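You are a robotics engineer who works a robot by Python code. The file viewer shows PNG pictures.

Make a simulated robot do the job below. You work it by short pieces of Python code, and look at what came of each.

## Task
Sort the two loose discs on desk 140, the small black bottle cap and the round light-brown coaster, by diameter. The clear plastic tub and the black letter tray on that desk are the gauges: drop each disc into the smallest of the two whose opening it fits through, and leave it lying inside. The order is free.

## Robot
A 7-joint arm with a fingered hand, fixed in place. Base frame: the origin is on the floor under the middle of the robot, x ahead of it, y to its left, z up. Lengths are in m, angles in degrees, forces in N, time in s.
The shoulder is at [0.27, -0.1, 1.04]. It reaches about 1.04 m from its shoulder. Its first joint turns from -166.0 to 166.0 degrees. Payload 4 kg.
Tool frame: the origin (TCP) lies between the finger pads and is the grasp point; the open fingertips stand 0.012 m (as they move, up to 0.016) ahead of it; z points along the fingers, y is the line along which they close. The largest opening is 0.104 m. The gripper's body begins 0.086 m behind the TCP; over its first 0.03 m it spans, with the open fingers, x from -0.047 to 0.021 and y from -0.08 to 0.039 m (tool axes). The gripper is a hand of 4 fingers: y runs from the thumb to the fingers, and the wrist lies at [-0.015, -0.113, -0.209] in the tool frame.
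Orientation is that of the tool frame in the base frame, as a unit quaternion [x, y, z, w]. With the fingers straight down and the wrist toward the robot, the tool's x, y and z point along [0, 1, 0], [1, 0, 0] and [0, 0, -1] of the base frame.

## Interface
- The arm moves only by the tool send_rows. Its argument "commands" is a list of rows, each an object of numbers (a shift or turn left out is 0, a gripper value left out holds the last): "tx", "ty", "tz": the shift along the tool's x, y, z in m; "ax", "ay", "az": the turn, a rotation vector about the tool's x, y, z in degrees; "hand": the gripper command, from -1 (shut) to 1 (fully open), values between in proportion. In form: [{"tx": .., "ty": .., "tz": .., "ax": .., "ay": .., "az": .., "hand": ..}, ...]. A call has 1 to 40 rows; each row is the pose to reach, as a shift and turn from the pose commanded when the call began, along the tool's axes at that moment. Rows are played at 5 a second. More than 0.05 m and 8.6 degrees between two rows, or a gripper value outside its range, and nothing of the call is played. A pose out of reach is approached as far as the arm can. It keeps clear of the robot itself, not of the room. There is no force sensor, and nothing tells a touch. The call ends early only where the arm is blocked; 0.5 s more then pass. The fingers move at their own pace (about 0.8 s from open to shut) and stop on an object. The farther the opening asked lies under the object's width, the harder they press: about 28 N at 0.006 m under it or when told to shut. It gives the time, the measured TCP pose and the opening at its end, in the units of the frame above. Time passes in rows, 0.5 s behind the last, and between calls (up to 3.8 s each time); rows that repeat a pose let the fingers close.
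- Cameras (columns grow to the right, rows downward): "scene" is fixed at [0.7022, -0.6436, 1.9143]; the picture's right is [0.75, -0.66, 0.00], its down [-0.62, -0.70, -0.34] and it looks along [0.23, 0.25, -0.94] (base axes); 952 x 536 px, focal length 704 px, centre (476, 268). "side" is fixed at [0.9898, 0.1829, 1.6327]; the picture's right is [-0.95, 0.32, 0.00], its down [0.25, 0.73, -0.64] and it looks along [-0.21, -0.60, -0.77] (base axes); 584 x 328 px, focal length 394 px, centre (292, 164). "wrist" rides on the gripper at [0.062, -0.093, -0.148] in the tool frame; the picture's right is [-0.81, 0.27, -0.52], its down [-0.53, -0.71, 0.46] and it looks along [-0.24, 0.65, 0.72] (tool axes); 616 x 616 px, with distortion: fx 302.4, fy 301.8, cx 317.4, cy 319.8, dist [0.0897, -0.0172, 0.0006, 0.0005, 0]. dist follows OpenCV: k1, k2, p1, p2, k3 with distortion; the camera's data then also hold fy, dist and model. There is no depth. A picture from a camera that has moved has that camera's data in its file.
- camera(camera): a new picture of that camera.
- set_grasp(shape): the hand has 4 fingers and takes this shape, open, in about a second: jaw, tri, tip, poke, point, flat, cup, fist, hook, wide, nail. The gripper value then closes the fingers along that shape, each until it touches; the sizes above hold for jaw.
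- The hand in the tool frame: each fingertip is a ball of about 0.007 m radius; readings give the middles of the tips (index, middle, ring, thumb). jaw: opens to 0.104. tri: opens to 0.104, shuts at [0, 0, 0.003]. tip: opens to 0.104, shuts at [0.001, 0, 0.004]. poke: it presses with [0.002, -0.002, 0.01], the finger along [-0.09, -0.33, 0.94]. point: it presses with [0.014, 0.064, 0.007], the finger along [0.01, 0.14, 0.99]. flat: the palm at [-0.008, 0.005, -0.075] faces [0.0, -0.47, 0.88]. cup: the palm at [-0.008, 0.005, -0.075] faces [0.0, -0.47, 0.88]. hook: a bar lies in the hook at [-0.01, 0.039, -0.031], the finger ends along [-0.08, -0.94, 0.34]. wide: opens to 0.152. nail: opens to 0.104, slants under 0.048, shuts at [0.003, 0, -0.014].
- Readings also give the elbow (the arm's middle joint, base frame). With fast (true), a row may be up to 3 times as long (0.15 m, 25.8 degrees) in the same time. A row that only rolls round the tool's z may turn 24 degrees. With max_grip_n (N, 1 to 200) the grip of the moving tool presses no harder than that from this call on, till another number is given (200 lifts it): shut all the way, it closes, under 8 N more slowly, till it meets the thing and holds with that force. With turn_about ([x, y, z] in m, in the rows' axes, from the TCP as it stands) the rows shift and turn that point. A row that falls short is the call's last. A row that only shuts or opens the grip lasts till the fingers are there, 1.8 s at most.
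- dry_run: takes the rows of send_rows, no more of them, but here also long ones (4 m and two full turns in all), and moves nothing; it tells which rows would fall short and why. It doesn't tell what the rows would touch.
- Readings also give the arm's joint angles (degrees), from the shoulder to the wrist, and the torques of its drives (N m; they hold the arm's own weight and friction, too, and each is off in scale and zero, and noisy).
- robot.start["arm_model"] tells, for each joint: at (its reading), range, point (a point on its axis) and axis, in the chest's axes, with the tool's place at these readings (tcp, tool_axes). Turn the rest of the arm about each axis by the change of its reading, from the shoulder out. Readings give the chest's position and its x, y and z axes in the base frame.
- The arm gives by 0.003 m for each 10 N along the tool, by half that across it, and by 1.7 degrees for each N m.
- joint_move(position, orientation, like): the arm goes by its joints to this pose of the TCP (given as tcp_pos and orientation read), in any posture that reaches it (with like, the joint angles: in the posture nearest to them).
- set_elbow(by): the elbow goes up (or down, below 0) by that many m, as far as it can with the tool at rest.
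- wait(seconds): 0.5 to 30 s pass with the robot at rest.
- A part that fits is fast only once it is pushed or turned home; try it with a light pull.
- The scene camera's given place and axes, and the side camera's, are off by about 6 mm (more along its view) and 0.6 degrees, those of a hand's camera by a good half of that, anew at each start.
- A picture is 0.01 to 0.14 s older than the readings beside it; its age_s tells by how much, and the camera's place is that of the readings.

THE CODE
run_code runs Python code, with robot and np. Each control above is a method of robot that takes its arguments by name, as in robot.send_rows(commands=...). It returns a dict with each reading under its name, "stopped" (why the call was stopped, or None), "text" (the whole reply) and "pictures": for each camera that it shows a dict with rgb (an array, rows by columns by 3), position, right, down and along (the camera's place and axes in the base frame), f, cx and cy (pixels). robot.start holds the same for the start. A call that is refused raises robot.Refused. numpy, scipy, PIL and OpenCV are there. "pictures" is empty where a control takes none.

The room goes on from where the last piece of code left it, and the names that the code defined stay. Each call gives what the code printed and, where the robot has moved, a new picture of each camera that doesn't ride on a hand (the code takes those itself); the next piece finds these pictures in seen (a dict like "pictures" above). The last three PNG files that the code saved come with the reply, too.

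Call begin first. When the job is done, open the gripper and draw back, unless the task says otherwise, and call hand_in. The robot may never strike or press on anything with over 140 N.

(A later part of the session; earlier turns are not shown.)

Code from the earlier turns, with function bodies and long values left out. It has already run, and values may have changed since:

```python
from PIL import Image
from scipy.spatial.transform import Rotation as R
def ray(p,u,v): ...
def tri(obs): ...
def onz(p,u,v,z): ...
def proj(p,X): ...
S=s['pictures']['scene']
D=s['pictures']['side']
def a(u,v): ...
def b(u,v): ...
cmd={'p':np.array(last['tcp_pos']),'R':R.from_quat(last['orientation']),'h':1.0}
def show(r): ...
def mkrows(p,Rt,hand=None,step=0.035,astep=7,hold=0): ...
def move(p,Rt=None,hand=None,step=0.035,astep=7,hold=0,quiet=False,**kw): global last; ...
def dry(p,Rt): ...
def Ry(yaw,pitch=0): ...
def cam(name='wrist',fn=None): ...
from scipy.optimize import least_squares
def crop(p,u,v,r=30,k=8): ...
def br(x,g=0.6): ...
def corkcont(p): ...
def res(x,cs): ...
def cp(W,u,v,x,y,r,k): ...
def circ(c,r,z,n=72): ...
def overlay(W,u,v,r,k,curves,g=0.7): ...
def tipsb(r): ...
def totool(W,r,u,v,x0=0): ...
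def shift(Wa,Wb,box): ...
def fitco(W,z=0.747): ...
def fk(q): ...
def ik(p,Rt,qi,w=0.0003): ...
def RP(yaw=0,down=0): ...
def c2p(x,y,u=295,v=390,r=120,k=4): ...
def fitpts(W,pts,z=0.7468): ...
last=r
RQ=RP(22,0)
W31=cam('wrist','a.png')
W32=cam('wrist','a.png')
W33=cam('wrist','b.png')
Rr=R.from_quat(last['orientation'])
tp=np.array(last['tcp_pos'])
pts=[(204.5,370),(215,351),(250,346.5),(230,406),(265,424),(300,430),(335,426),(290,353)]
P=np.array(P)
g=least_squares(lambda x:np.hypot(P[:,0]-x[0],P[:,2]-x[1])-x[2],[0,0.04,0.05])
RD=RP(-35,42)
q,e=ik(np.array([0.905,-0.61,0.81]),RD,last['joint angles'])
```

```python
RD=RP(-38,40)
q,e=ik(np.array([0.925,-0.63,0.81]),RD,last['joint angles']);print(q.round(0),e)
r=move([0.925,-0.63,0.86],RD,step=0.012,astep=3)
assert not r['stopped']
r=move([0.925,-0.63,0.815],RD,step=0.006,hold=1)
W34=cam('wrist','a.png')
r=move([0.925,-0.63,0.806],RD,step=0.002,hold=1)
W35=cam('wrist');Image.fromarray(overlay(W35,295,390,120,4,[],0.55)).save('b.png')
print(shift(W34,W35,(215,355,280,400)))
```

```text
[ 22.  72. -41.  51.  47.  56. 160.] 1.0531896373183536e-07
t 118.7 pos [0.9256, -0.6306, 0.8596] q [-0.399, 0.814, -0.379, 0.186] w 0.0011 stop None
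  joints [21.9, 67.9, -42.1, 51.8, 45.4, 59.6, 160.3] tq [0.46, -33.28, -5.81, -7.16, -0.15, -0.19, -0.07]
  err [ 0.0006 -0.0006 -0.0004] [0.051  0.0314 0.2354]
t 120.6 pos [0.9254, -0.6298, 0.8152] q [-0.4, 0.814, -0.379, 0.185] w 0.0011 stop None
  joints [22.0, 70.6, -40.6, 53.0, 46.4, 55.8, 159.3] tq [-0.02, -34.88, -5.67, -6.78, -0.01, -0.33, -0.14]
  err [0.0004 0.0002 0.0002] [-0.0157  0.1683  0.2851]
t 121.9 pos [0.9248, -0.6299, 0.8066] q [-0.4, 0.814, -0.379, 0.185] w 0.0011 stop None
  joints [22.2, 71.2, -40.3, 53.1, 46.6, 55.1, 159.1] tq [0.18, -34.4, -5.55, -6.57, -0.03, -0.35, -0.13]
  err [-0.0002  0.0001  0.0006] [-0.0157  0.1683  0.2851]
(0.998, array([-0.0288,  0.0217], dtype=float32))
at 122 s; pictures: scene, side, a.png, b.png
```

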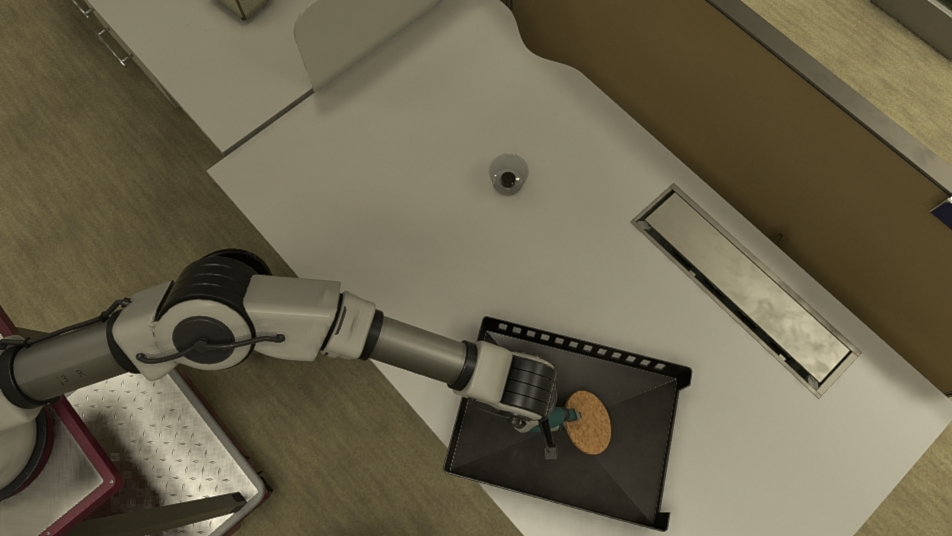

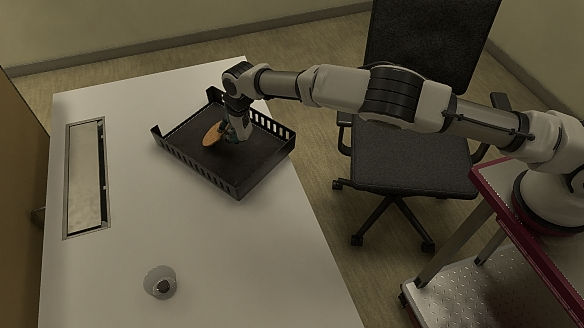

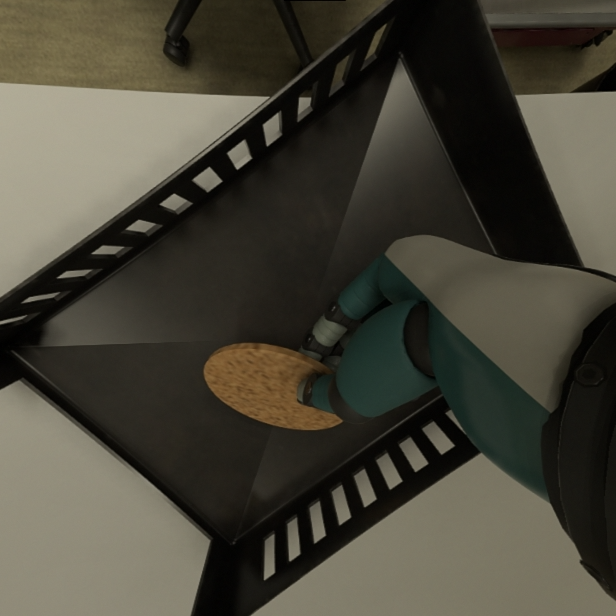

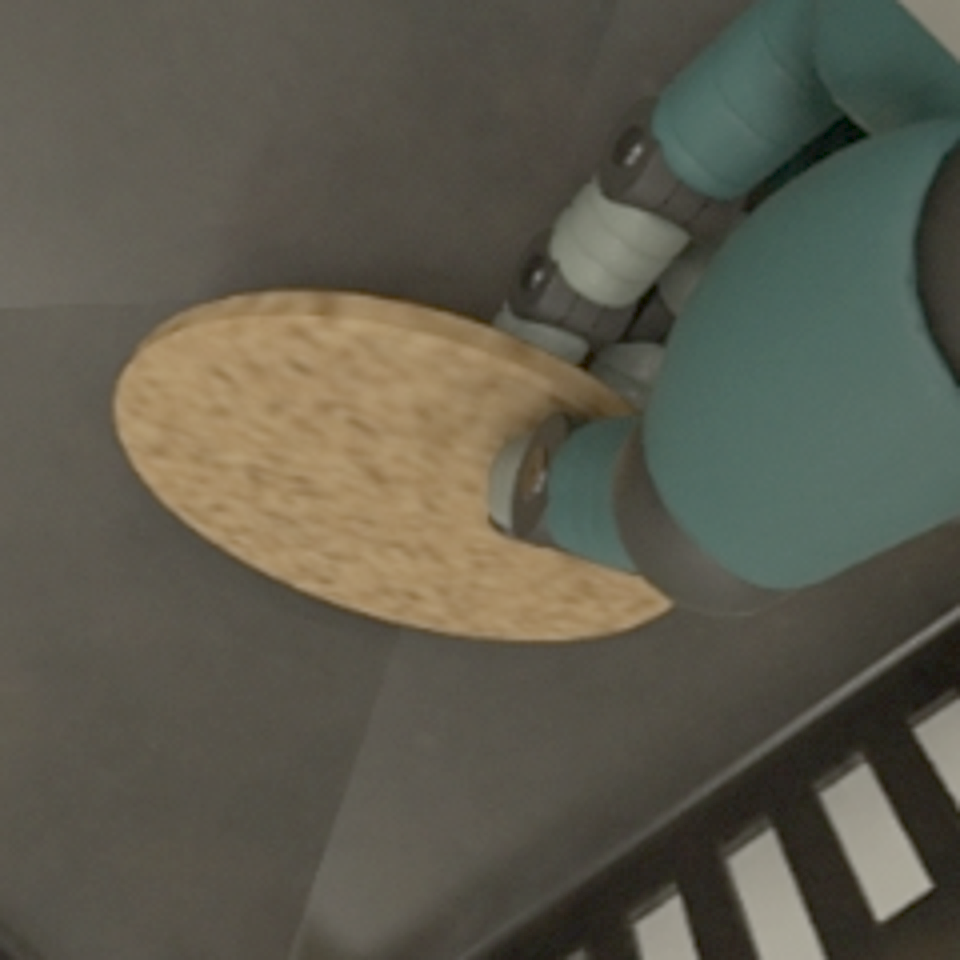

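```python
rows=[{'hand':float(h)} for h in np.linspace(-0.88,0.8,15)]+[{'hand':0.8}]*2
r=robot.send_rows(commands=rows);last=r;show(r);print(tipsb(r))
W36=cam('wrist','a.png')
```

```text
t 128.7 pos [0.9248, -0.6299, 0.8068] q [-0.4, 0.814, -0.379, 0.185] w 0.0939 stop None
  joints [22.2, 71.2, -40.3, 53.1, 46.6, 55.1, 159.1] tq [0.31, -34.25, -5.75, -6.83, -0.11, -0.22, -0.1]
[[ 0.8939 -0.6177  0.7632]
 [ 0.9049 -0.6034  0.7625]
 [ 0.9103 -0.5867  0.8477]
 [ 0.9541 -0.6523  0.8464]]
at 129 s; pictures: scene, side, a.png
```

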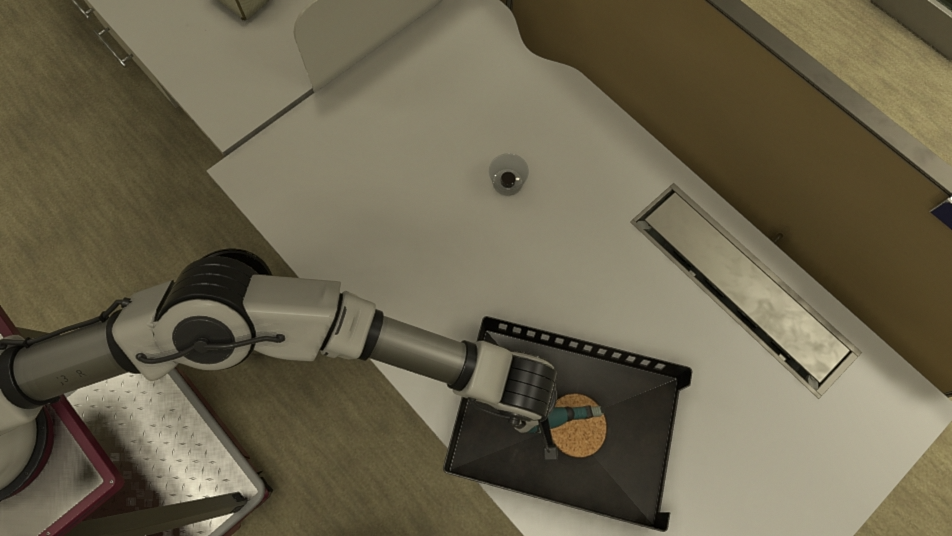

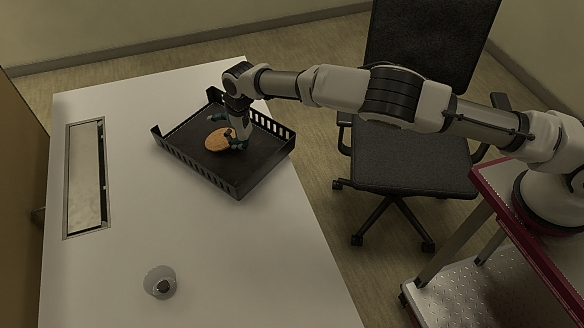

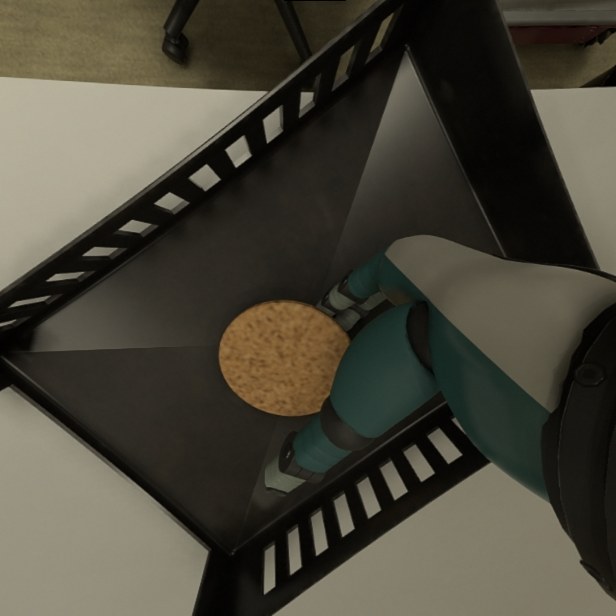

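```python
back=np.array([np.cos(np.radians(135)),np.sin(np.radians(135)),0])
r=move(np.array([0.925,-0.63,0.805])+0.02*back,RD,hand=0.9,step=0.007,hold=2);print(tipsb(r))
W37=cam('wrist','a.png')
p=cam('side');Image.fromarray(br(crop(p,225,140,40,12))).save('b.png')
```

```text
t 129.8 pos [0.9111, -0.6139, 0.8055] q [-0.4, 0.814, -0.379, 0.185] w 0.0949 stop None
  joints [20.1, 68.3, -39.7, 60.5, 47.2, 51.7, 156.3] tq [0.18, -32.77, -6.27, -6.99, -0.18, -0.17, -0.07]
  err [0.0002 0.002  0.0005] [-0.0157  0.1683  0.2851]
[[ 0.8777 -0.6     0.7605]
 [ 0.8896 -0.5877  0.7597]
 [ 0.8966 -0.5707  0.8464]
 [ 0.9414 -0.6364  0.8476]]
at 130 s; pictures: scene, side, a.png, b.png
```

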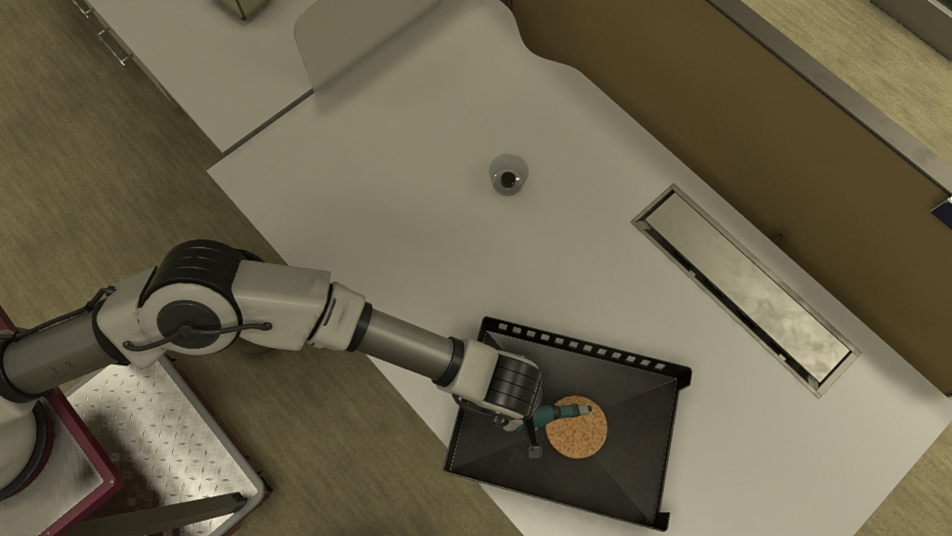

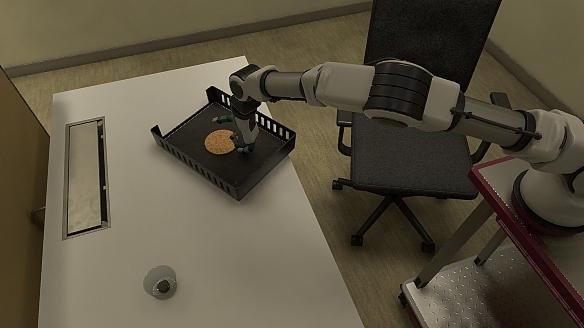

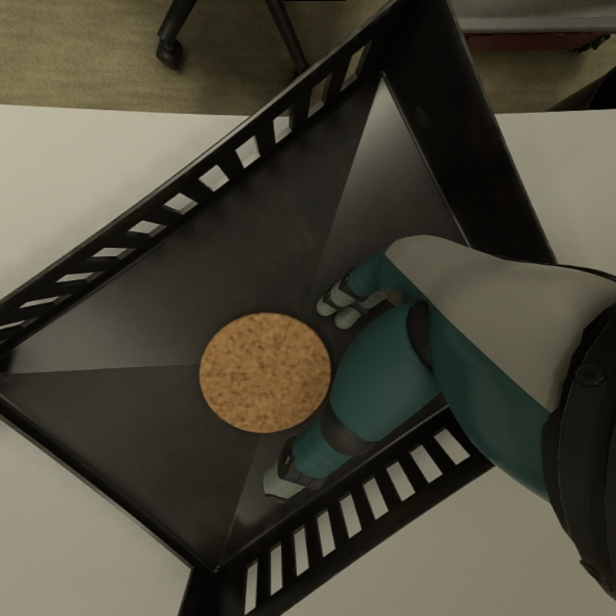

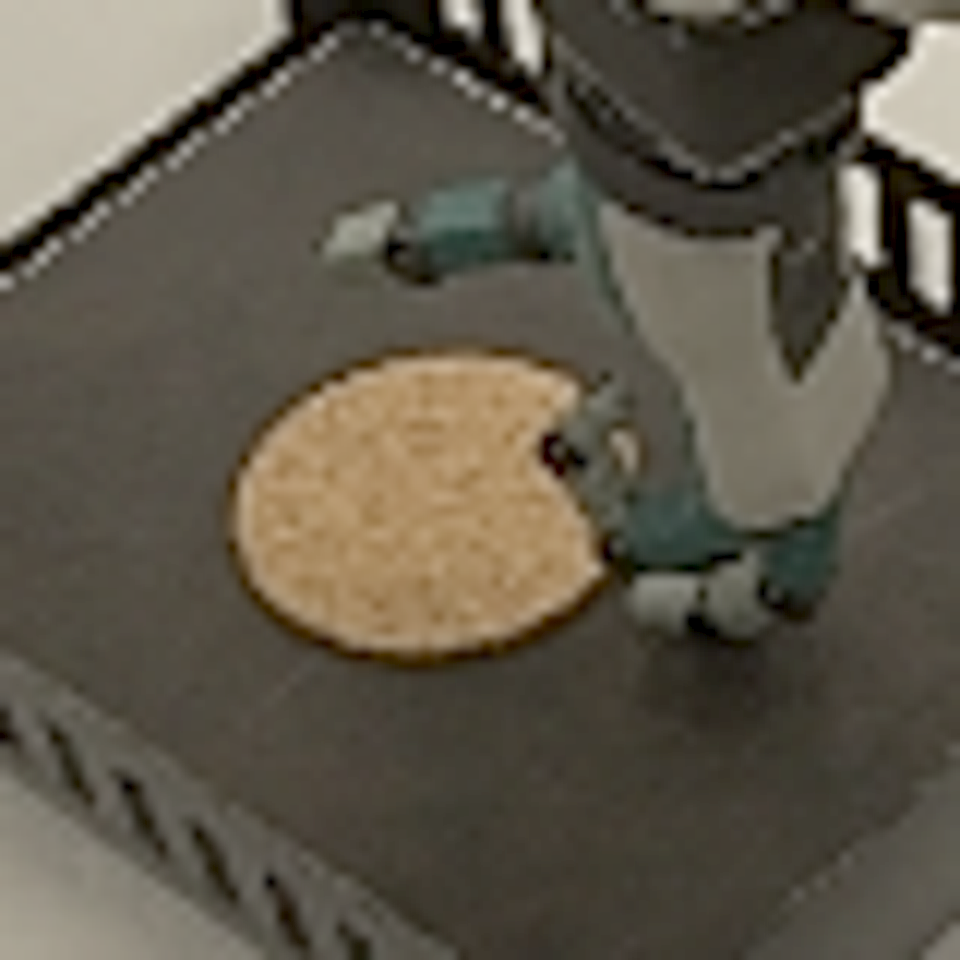

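```python
r=move(cmd['p']+[0,0,0.13],RD,step=0.012)
r=move([0.78,-0.50,1.00],RP(-20,30),step=0.025,astep=4,hand=1)
r=move([0.68,-0.44,1.02],RP(-15,35),step=0.025,astep=4,hold=2)
robot.wait(seconds=2)
S2=cam('scene');D2=cam('side');W38=cam('wrist','c.png')
Image.fromarray(np.hstack([np.vstack([br(crop(S,509,175,40,6)),br(crop(S2,509,175,40,6))]),np.vstack([br(crop(D,159,282,30,8)),br(crop(D2,159,282,30,8))])])).save('a.png')
Image.fromarray(np.hstack([crop(S,570,415,130,2),crop(S2,570,415,130,2)])).save('b.png')
print('tray shift px',shift(S,S2,(600,335,710,400)),shift(S,S2,(470,305,560,350)))
```

```text
t 132.5 pos [0.9114, -0.6181, 0.9368] q [-0.396, 0.816, -0.379, 0.184] w 0.0949 stop None
  joints [19.8, 60.3, -43.4, 56.4, 42.5, 63.0, 160.6] tq [0.45, -32.02, -5.93, -7.13, -0.09, -0.34, -0.12]
  err [ 0.0005 -0.0022  0.0018] [ 0.1107  0.13   -0.2227]
t 134.5 pos [0.7803, -0.4986, 1.0004] q [-0.496, 0.709, -0.411, 0.287] w 0.0969 stop None
  joints [11.0, 28.4, -38.8, 105.7, 45.9, 37.7, 123.2] tq [0.33, -20.11, -3.92, -7.84, -0.01, -0.24, -0.09]
  err [0.0003 0.0014 0.0004] [-0.0987 -0.146  -0.0732]
t 136.0 pos [0.6787, -0.4369, 1.0205] q [-0.54, 0.705, -0.364, 0.281] w 0.0969 stop None
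  joints [3.4, 14.1, -45.6, 120.2, 32.2, 38.6, 124.7] tq [-0.06, -12.65, -2.51, -7.99, -0.05, -0.17, -0.09]
  err [-0.0013  0.0031  0.0005] [ 0.2353  0.1942 -0.0068]
tray shift px (1.0, array([ 0.0038, -0.0011], dtype=float32)) (1.0, array([-0.002, -0.012], dtype=float32))
at 138 s; pictures: scene, side, c.png, a.png, b.png
```

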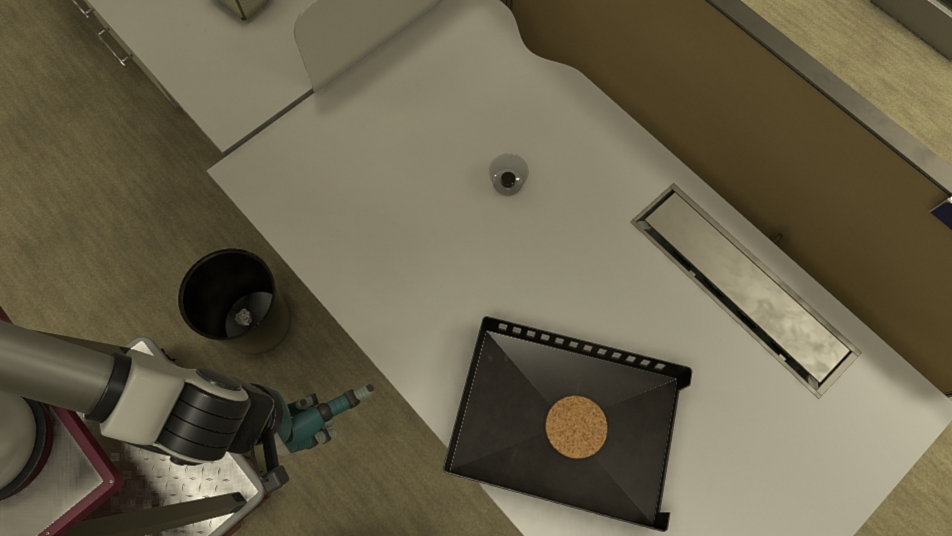

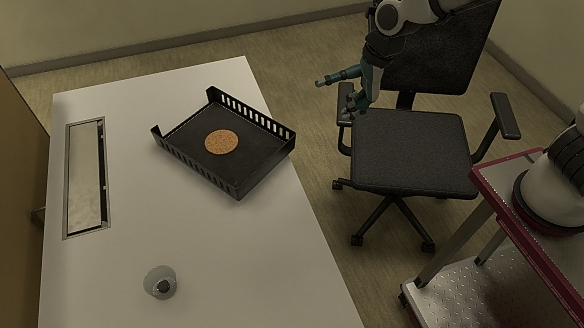

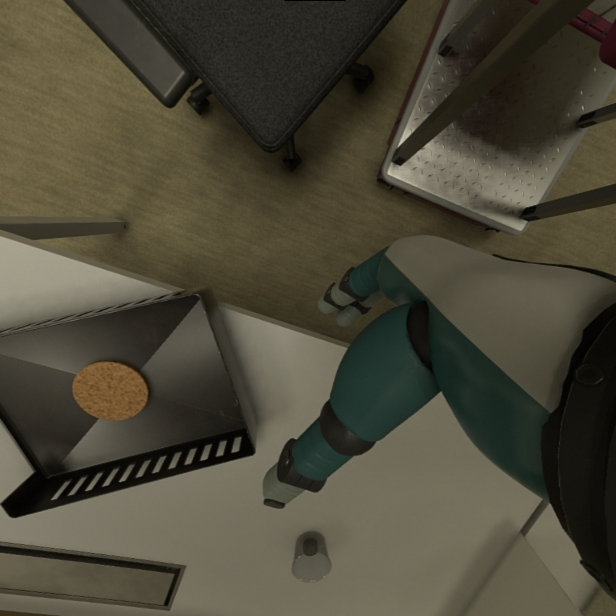

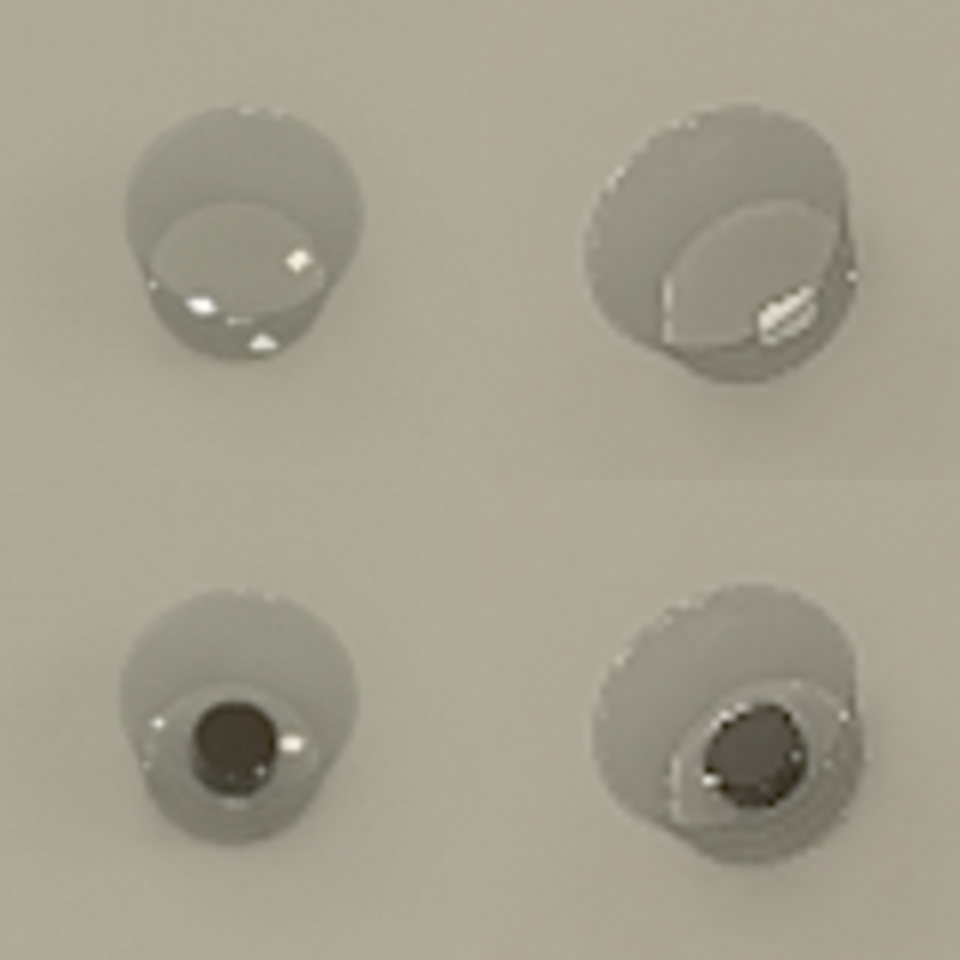

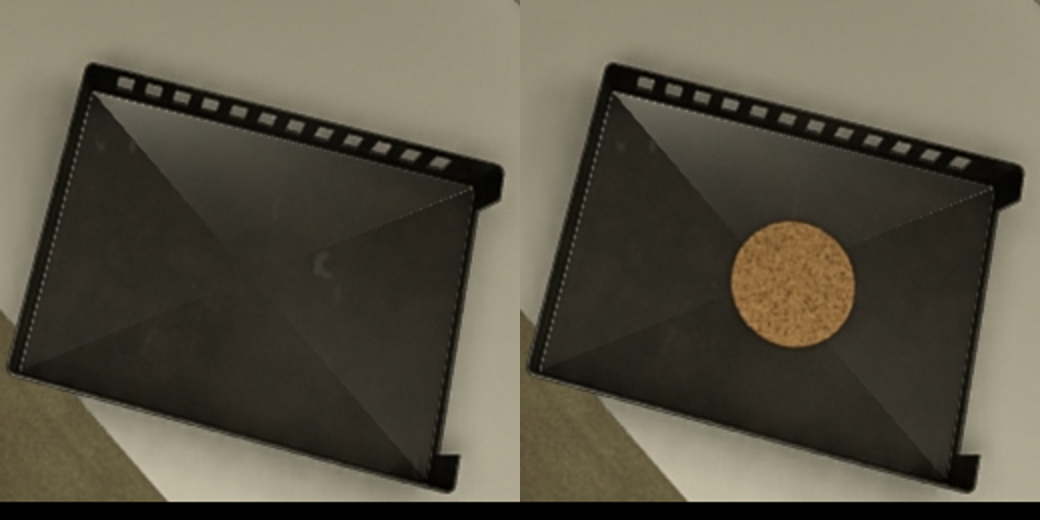

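Request:
hand_in()

```text
Handed in.
```

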